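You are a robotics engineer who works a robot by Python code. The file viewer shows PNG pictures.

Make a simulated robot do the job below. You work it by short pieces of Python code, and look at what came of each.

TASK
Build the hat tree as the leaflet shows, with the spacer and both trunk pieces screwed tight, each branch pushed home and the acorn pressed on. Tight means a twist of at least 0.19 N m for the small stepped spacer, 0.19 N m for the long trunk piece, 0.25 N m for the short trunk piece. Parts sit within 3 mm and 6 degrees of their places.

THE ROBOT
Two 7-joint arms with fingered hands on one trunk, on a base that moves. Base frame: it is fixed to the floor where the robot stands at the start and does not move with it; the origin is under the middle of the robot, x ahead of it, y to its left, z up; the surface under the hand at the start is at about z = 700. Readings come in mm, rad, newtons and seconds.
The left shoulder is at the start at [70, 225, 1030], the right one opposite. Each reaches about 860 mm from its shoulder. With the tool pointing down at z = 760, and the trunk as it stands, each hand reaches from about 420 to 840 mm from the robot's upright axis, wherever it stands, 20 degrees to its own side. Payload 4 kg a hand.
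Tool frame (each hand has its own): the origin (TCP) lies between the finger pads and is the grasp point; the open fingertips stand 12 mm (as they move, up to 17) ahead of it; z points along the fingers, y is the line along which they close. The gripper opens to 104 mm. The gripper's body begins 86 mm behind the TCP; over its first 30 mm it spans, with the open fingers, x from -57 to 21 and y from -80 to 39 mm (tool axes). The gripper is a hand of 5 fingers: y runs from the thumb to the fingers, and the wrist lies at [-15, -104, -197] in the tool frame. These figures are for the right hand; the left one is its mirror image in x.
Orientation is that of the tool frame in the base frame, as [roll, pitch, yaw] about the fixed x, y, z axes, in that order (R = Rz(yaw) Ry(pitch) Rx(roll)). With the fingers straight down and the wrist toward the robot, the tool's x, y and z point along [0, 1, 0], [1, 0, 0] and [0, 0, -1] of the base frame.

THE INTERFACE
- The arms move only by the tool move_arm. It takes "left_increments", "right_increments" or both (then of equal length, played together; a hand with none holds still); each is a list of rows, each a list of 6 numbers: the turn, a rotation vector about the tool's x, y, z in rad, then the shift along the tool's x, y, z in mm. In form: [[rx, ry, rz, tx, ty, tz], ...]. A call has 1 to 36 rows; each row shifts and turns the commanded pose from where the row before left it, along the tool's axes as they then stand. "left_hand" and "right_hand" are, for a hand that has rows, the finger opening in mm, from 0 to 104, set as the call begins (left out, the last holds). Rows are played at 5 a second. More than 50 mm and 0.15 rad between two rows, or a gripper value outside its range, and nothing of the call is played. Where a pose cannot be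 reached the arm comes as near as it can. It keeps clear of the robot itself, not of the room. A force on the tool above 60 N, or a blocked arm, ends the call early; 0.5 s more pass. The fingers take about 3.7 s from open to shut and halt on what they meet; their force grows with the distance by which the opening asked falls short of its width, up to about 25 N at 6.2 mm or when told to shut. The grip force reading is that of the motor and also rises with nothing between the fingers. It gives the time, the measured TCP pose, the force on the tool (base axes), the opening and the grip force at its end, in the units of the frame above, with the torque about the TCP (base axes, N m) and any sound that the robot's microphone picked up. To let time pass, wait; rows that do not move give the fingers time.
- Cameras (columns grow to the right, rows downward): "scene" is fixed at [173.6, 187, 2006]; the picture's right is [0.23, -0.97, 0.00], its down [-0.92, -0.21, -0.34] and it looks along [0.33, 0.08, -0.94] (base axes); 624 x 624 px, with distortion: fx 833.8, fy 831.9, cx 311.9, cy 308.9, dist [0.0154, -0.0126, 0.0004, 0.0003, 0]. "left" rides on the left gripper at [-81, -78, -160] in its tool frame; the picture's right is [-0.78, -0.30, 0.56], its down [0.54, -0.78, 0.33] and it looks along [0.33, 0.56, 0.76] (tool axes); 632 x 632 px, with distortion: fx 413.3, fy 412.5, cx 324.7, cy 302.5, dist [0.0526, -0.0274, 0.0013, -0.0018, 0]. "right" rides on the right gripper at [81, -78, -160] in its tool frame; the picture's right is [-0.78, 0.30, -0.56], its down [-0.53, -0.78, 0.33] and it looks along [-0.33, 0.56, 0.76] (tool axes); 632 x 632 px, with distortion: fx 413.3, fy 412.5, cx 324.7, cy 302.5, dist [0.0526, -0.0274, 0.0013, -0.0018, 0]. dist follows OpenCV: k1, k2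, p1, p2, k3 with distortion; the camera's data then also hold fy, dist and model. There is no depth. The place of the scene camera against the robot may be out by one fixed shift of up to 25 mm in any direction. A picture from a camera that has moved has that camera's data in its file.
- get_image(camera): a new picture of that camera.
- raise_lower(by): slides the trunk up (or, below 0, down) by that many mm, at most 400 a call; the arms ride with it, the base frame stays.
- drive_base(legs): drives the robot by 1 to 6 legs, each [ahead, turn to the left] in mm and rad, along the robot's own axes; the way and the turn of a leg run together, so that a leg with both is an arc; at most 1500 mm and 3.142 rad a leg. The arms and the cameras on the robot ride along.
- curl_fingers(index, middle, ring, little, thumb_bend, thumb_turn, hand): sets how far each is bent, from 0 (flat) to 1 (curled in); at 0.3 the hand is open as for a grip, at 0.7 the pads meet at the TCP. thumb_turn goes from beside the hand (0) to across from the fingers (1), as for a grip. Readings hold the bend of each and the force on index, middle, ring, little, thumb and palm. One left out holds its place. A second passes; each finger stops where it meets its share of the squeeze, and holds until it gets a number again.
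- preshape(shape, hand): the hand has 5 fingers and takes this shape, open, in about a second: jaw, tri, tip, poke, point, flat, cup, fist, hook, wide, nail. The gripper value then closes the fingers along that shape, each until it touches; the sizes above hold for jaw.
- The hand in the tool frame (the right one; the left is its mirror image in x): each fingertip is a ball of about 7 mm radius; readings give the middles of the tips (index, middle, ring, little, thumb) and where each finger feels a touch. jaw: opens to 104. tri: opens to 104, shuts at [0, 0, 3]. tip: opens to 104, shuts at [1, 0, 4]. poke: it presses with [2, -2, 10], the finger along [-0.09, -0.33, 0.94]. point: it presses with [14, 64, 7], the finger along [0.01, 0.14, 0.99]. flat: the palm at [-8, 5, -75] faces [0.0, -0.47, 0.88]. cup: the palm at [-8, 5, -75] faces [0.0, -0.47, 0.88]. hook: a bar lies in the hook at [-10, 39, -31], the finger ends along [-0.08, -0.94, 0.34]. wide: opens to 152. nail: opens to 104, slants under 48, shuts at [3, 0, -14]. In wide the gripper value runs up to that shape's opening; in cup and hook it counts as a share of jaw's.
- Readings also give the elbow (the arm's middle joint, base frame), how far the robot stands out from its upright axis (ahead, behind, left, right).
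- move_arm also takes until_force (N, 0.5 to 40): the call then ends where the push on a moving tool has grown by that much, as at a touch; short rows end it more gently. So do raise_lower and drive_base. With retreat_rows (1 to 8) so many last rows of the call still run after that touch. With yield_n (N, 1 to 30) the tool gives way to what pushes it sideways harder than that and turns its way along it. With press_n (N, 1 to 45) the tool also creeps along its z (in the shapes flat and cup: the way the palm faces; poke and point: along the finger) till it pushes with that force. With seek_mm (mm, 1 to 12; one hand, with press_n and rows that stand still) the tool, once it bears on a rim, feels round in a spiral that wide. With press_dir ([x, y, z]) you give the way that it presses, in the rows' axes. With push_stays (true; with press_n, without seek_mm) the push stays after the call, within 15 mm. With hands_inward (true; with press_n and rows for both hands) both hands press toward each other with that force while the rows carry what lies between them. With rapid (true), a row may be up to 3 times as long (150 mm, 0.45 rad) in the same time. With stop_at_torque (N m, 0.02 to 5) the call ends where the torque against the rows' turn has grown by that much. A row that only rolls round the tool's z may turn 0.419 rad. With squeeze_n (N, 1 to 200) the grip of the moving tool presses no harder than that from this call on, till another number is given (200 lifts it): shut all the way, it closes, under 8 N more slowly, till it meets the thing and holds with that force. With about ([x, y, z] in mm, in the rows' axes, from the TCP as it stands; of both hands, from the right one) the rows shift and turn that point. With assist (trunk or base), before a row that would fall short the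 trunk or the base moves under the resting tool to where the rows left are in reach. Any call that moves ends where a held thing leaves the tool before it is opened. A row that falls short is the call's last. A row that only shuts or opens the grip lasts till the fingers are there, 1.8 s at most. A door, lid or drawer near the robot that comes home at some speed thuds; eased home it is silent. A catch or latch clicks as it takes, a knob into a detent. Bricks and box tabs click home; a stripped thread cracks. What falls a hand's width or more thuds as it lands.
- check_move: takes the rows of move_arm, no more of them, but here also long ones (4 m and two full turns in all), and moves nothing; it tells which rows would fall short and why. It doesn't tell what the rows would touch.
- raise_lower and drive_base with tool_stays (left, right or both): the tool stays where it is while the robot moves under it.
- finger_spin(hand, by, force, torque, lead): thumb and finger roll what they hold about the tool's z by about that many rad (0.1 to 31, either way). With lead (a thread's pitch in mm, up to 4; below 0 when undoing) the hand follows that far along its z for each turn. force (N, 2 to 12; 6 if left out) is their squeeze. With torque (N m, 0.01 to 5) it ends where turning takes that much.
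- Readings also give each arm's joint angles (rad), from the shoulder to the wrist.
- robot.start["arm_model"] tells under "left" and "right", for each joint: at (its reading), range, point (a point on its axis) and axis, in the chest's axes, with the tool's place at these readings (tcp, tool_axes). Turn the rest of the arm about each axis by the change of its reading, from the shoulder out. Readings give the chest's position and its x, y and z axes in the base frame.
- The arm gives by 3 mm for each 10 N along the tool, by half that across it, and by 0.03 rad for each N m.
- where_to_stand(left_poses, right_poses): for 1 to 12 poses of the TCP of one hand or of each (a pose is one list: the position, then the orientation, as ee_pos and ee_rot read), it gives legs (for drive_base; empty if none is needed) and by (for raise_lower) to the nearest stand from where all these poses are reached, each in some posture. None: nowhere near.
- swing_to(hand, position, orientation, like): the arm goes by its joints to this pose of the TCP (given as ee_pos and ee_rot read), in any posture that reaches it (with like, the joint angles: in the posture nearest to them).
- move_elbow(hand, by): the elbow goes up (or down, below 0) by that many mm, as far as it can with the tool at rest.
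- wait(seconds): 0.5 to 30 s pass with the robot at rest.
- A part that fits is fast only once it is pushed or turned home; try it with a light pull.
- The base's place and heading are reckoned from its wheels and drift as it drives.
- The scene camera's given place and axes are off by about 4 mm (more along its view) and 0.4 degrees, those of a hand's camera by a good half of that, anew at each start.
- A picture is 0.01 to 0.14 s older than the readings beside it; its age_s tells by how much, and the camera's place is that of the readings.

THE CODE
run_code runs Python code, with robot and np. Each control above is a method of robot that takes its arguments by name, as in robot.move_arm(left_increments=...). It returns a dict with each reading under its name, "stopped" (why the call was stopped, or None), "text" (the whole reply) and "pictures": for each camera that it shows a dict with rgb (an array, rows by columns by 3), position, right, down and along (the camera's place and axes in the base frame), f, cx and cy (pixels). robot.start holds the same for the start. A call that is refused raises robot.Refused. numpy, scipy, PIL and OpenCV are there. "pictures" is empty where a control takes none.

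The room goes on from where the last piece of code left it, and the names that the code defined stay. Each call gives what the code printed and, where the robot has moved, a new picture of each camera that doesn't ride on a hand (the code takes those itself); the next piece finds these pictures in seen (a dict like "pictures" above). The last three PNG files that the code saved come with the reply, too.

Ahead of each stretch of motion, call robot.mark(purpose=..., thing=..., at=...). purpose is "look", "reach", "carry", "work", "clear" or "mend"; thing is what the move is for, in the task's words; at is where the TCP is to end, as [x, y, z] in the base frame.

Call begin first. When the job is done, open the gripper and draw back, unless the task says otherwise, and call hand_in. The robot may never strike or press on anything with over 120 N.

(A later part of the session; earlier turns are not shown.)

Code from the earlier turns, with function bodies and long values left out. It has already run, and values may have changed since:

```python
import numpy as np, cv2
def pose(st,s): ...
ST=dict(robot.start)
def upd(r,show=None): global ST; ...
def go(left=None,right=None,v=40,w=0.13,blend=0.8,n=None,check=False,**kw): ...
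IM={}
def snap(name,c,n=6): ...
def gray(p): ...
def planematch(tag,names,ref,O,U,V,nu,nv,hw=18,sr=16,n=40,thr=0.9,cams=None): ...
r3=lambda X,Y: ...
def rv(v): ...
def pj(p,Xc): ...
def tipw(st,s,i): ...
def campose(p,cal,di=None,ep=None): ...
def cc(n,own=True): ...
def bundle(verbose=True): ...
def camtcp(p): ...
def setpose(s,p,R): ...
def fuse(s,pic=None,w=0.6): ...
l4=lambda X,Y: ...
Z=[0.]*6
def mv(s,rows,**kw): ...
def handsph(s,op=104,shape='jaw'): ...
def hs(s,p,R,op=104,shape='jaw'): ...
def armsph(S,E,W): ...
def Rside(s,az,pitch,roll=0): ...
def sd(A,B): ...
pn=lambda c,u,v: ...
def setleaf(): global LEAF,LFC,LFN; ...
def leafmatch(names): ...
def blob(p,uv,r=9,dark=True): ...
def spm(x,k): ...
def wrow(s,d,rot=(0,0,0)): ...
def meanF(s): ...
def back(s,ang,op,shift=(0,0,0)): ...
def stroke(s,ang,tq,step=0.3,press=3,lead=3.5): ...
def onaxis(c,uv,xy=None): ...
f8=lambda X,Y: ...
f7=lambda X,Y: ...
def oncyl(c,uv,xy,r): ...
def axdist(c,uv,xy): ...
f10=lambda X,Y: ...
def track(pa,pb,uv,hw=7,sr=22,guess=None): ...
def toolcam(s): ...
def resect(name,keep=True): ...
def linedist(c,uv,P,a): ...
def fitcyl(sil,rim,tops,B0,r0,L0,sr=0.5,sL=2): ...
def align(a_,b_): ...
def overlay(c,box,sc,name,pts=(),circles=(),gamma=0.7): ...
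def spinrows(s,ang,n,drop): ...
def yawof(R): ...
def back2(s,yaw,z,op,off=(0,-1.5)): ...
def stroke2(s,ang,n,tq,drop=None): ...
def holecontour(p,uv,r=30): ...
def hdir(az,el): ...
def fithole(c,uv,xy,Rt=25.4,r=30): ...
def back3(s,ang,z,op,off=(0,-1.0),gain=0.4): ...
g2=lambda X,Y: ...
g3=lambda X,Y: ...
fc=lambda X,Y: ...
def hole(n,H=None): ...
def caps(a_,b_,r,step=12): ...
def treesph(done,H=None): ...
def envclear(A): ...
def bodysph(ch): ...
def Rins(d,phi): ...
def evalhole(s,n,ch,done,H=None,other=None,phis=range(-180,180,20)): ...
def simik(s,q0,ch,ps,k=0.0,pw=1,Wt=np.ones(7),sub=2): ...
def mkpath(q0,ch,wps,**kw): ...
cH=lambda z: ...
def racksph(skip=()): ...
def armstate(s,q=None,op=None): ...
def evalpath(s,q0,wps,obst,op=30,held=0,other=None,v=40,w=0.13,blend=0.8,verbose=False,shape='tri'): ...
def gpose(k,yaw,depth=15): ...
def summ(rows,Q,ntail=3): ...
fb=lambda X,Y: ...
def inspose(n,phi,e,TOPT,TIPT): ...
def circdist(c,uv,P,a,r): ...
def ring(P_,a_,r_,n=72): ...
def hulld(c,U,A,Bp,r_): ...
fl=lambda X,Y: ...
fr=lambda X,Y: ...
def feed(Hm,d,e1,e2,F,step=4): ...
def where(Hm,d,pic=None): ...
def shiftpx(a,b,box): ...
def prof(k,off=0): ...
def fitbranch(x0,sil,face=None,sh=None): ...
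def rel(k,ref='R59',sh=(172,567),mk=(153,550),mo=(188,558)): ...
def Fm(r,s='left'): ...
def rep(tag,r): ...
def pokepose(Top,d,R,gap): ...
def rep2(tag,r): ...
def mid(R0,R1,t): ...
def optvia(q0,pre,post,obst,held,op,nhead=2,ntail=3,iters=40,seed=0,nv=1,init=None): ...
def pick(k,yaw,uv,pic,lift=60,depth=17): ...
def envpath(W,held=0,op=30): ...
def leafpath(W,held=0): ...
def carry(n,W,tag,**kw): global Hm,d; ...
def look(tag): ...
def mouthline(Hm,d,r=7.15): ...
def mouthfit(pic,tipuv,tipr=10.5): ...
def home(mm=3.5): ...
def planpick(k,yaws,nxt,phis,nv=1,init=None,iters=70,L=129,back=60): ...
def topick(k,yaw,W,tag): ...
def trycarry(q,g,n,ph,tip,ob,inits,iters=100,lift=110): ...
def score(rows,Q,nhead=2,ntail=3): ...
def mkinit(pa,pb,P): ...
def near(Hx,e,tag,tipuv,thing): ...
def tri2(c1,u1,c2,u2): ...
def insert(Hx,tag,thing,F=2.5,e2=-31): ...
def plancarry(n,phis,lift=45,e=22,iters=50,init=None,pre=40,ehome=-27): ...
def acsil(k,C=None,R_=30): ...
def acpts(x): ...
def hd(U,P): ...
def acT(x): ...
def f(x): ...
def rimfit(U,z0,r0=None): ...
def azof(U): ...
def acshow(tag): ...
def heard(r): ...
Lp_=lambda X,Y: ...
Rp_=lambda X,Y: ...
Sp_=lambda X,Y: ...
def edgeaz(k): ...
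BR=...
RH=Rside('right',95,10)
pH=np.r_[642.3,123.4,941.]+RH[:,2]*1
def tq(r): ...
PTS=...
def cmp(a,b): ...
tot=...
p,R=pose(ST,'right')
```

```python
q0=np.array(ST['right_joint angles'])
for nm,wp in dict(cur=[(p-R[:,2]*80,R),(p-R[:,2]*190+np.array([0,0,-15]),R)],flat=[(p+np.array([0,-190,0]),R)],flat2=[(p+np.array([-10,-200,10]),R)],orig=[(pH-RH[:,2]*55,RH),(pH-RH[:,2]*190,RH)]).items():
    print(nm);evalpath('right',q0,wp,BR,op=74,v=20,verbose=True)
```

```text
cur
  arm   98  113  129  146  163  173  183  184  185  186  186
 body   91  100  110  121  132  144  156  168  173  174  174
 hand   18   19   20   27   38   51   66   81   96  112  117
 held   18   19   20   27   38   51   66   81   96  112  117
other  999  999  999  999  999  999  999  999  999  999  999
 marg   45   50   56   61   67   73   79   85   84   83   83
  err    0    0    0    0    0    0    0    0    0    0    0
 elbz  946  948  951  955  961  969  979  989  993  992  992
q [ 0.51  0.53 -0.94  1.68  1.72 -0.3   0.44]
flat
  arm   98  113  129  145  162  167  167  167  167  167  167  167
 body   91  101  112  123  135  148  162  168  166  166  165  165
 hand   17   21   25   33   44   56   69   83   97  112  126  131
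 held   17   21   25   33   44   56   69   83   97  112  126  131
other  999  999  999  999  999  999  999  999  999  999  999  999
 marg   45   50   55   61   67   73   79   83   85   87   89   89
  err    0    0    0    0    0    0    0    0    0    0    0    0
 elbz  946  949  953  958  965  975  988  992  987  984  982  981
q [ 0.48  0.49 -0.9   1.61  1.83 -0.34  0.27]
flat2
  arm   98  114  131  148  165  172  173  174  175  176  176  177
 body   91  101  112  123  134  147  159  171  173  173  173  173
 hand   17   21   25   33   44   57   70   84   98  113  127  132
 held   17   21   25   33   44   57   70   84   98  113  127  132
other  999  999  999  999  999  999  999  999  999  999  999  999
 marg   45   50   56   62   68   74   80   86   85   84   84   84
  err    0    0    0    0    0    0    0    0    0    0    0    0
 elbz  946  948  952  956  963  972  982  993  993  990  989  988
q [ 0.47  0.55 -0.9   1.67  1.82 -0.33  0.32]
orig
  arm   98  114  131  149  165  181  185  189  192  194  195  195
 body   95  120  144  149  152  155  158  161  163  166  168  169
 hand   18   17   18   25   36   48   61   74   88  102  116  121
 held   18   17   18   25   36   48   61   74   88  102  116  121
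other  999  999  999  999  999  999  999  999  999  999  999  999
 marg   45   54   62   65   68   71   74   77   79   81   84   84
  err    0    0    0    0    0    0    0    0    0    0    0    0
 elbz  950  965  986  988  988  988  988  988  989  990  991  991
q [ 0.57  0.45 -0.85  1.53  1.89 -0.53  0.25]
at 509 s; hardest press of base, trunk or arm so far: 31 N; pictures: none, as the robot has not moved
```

```python
pe=p+np.array([-5,-190,5])
robot.mark(purpose='clear',thing='long trunk piece',at=[float(x) for x in pe])
r=mv('right',[Z],right_hand=76)
print(heard(r))
assert ST['right_opening']>68
r=go(right=[(pe,R)],v=25)
print(heard(r))
snap('S121','scene');snap('R121','right');snap('L121','left');cmp('S118','S121')
```

```text
right p [643.9 125.  939.7] rot [-3.133, -1.389, 1.529] F [-0.9, -0.3, -0.2] T [0.03, -0.01, 0.01] open 76.1 ff [0.0, 0.1, 0.0, 0.1, 0.1, 0.1] 
   q [0.424, 0.023, -0.937, 1.447, 0.904, -0.302, 0.909] elb [295.6, -270.0, 944.8]
   t 510.6 chest [127.1, -12.9, 1240.8] stopped None ['left_mean force: [-0.23, 0.15, 0.06]', 'right_mean force: [-0.68, 0.34, -0.58]', "right joints allow a turn about the tool's z of: [0.175, -1.396]", 'hardest press of base, trunk or arm so far: 31 N', 'stops so far: 1']
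[]
right p [634.3 -62.6 945.7] rot [-3.134, -1.387, 1.536] F [0.2, 0.4, 1.0] T [0.02, 0.0, 0.03] open 76.0 ff [0.0, 0.0, 0.0, 0.0, 0.0, 0.1] 
   q [0.466, 0.513, -0.895, 1.653, 1.765, -0.328, 0.351] elb [260.1, -421.2, 980.9]
   t 513.3 chest [126.3, -12.9, 1240.0] stopped None ["right joints allow a turn about the tool's z of: [0.0, 0.0]", 'hardest press of base, trunk or arm so far: 31 N', 'stops so far: 1']
   err right [-1.5  1.7  0.9] [-0.001 -0.001 -0.003]
[]
L1 [-0.24 -0.35] 0.974
L2 [-0.21  0.29] 0.947
L3 [0.08 0.33] 0.992
L4 [ 0.27 -0.33] 0.986
S1 [-0.01 -0.23] 0.989
S2 [-0.22  0.05] 0.989
S3 [0.17 0.06] 0.99
F1 [-0.05  0.01] 0.999
F2 [-0.01  0.09] 0.978
F3 [0.06 0.09] 0.998
at 513 s; hardest press of base, trunk or arm so far: 31 N; pictures: scene
```

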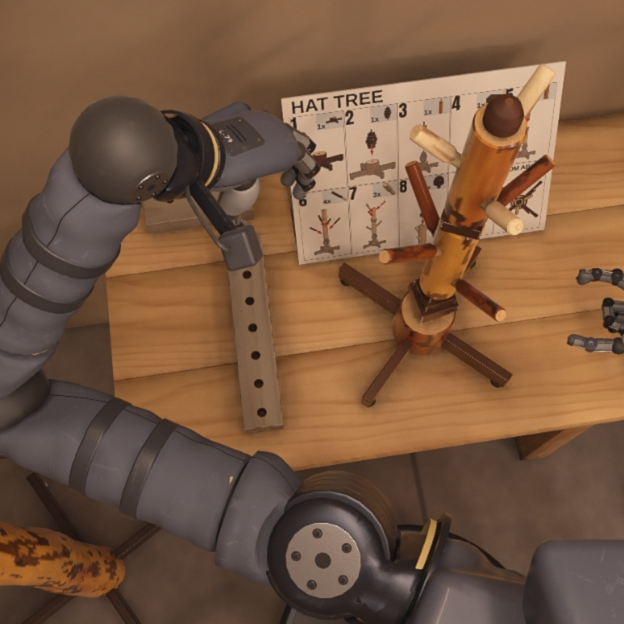

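```python
from PIL import Image
Image.fromarray(IM['R121']['rgb']).resize((1100,1100),Image.LANCZOS).save('fin_r.png')
Image.fromarray(IM['L121']['rgb']).resize((1100,1100),Image.LANCZOS).save('fin_l.png')
Image.fromarray(IM['S121']['rgb']).crop((270,50,600,420)).resize((990,1110),Image.LANCZOS).save('fin_s.png')
```

```text
at 513 s; hardest press of base, trunk or arm so far: 31 N; pictures: fin_r.png, fin_l.png, fin_s.png
```

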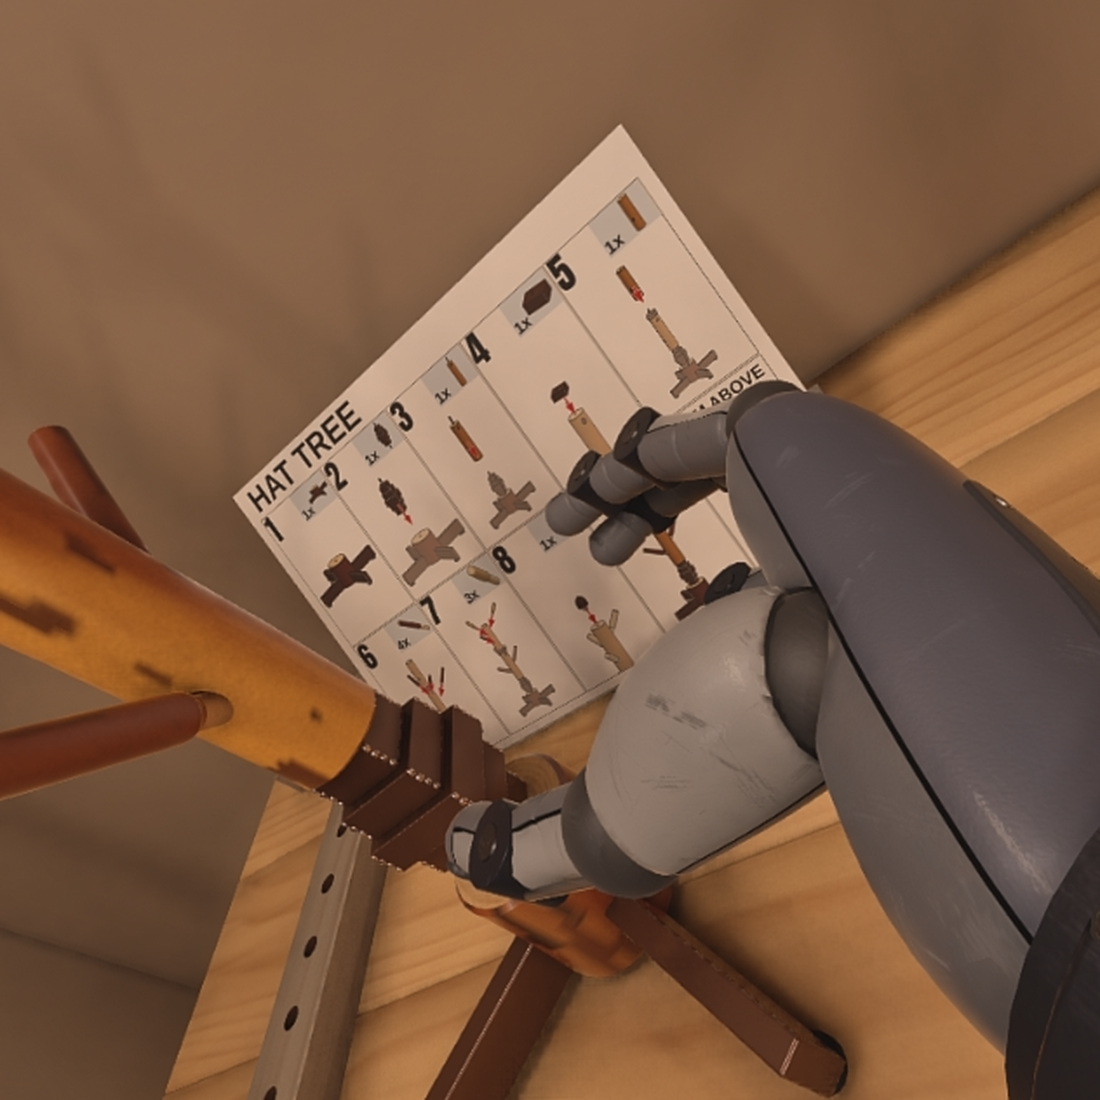

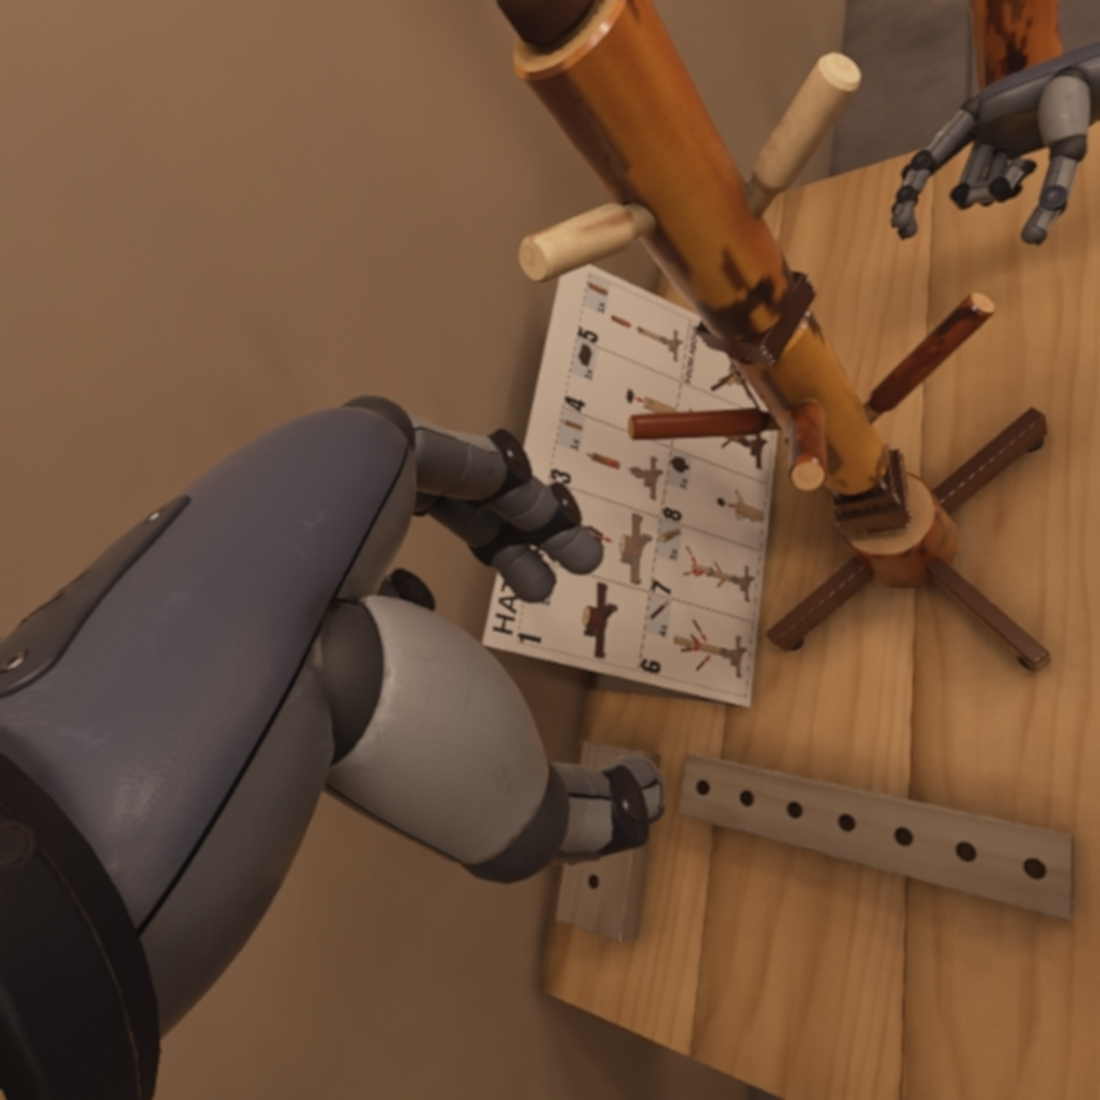

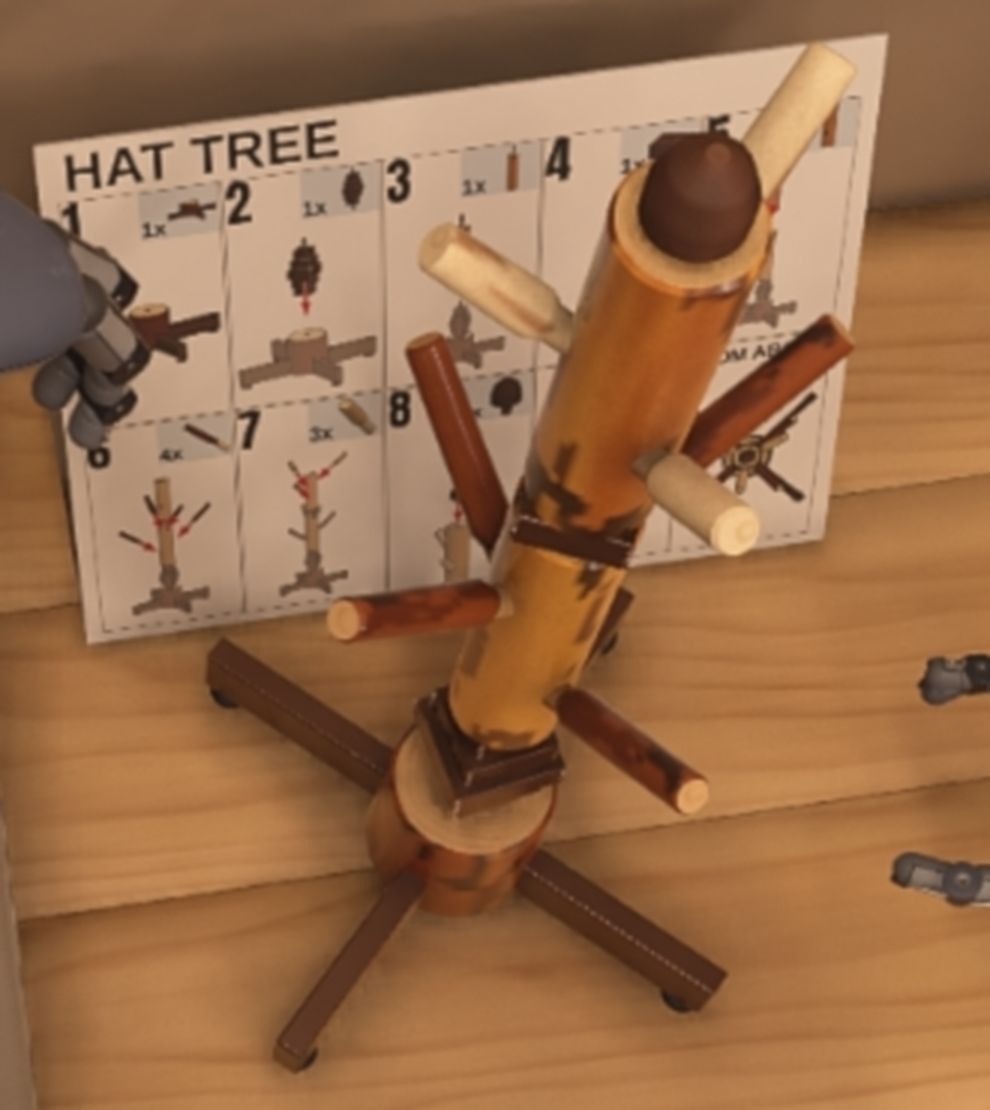

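Request:
hand_in()

```text
Handed in.
```

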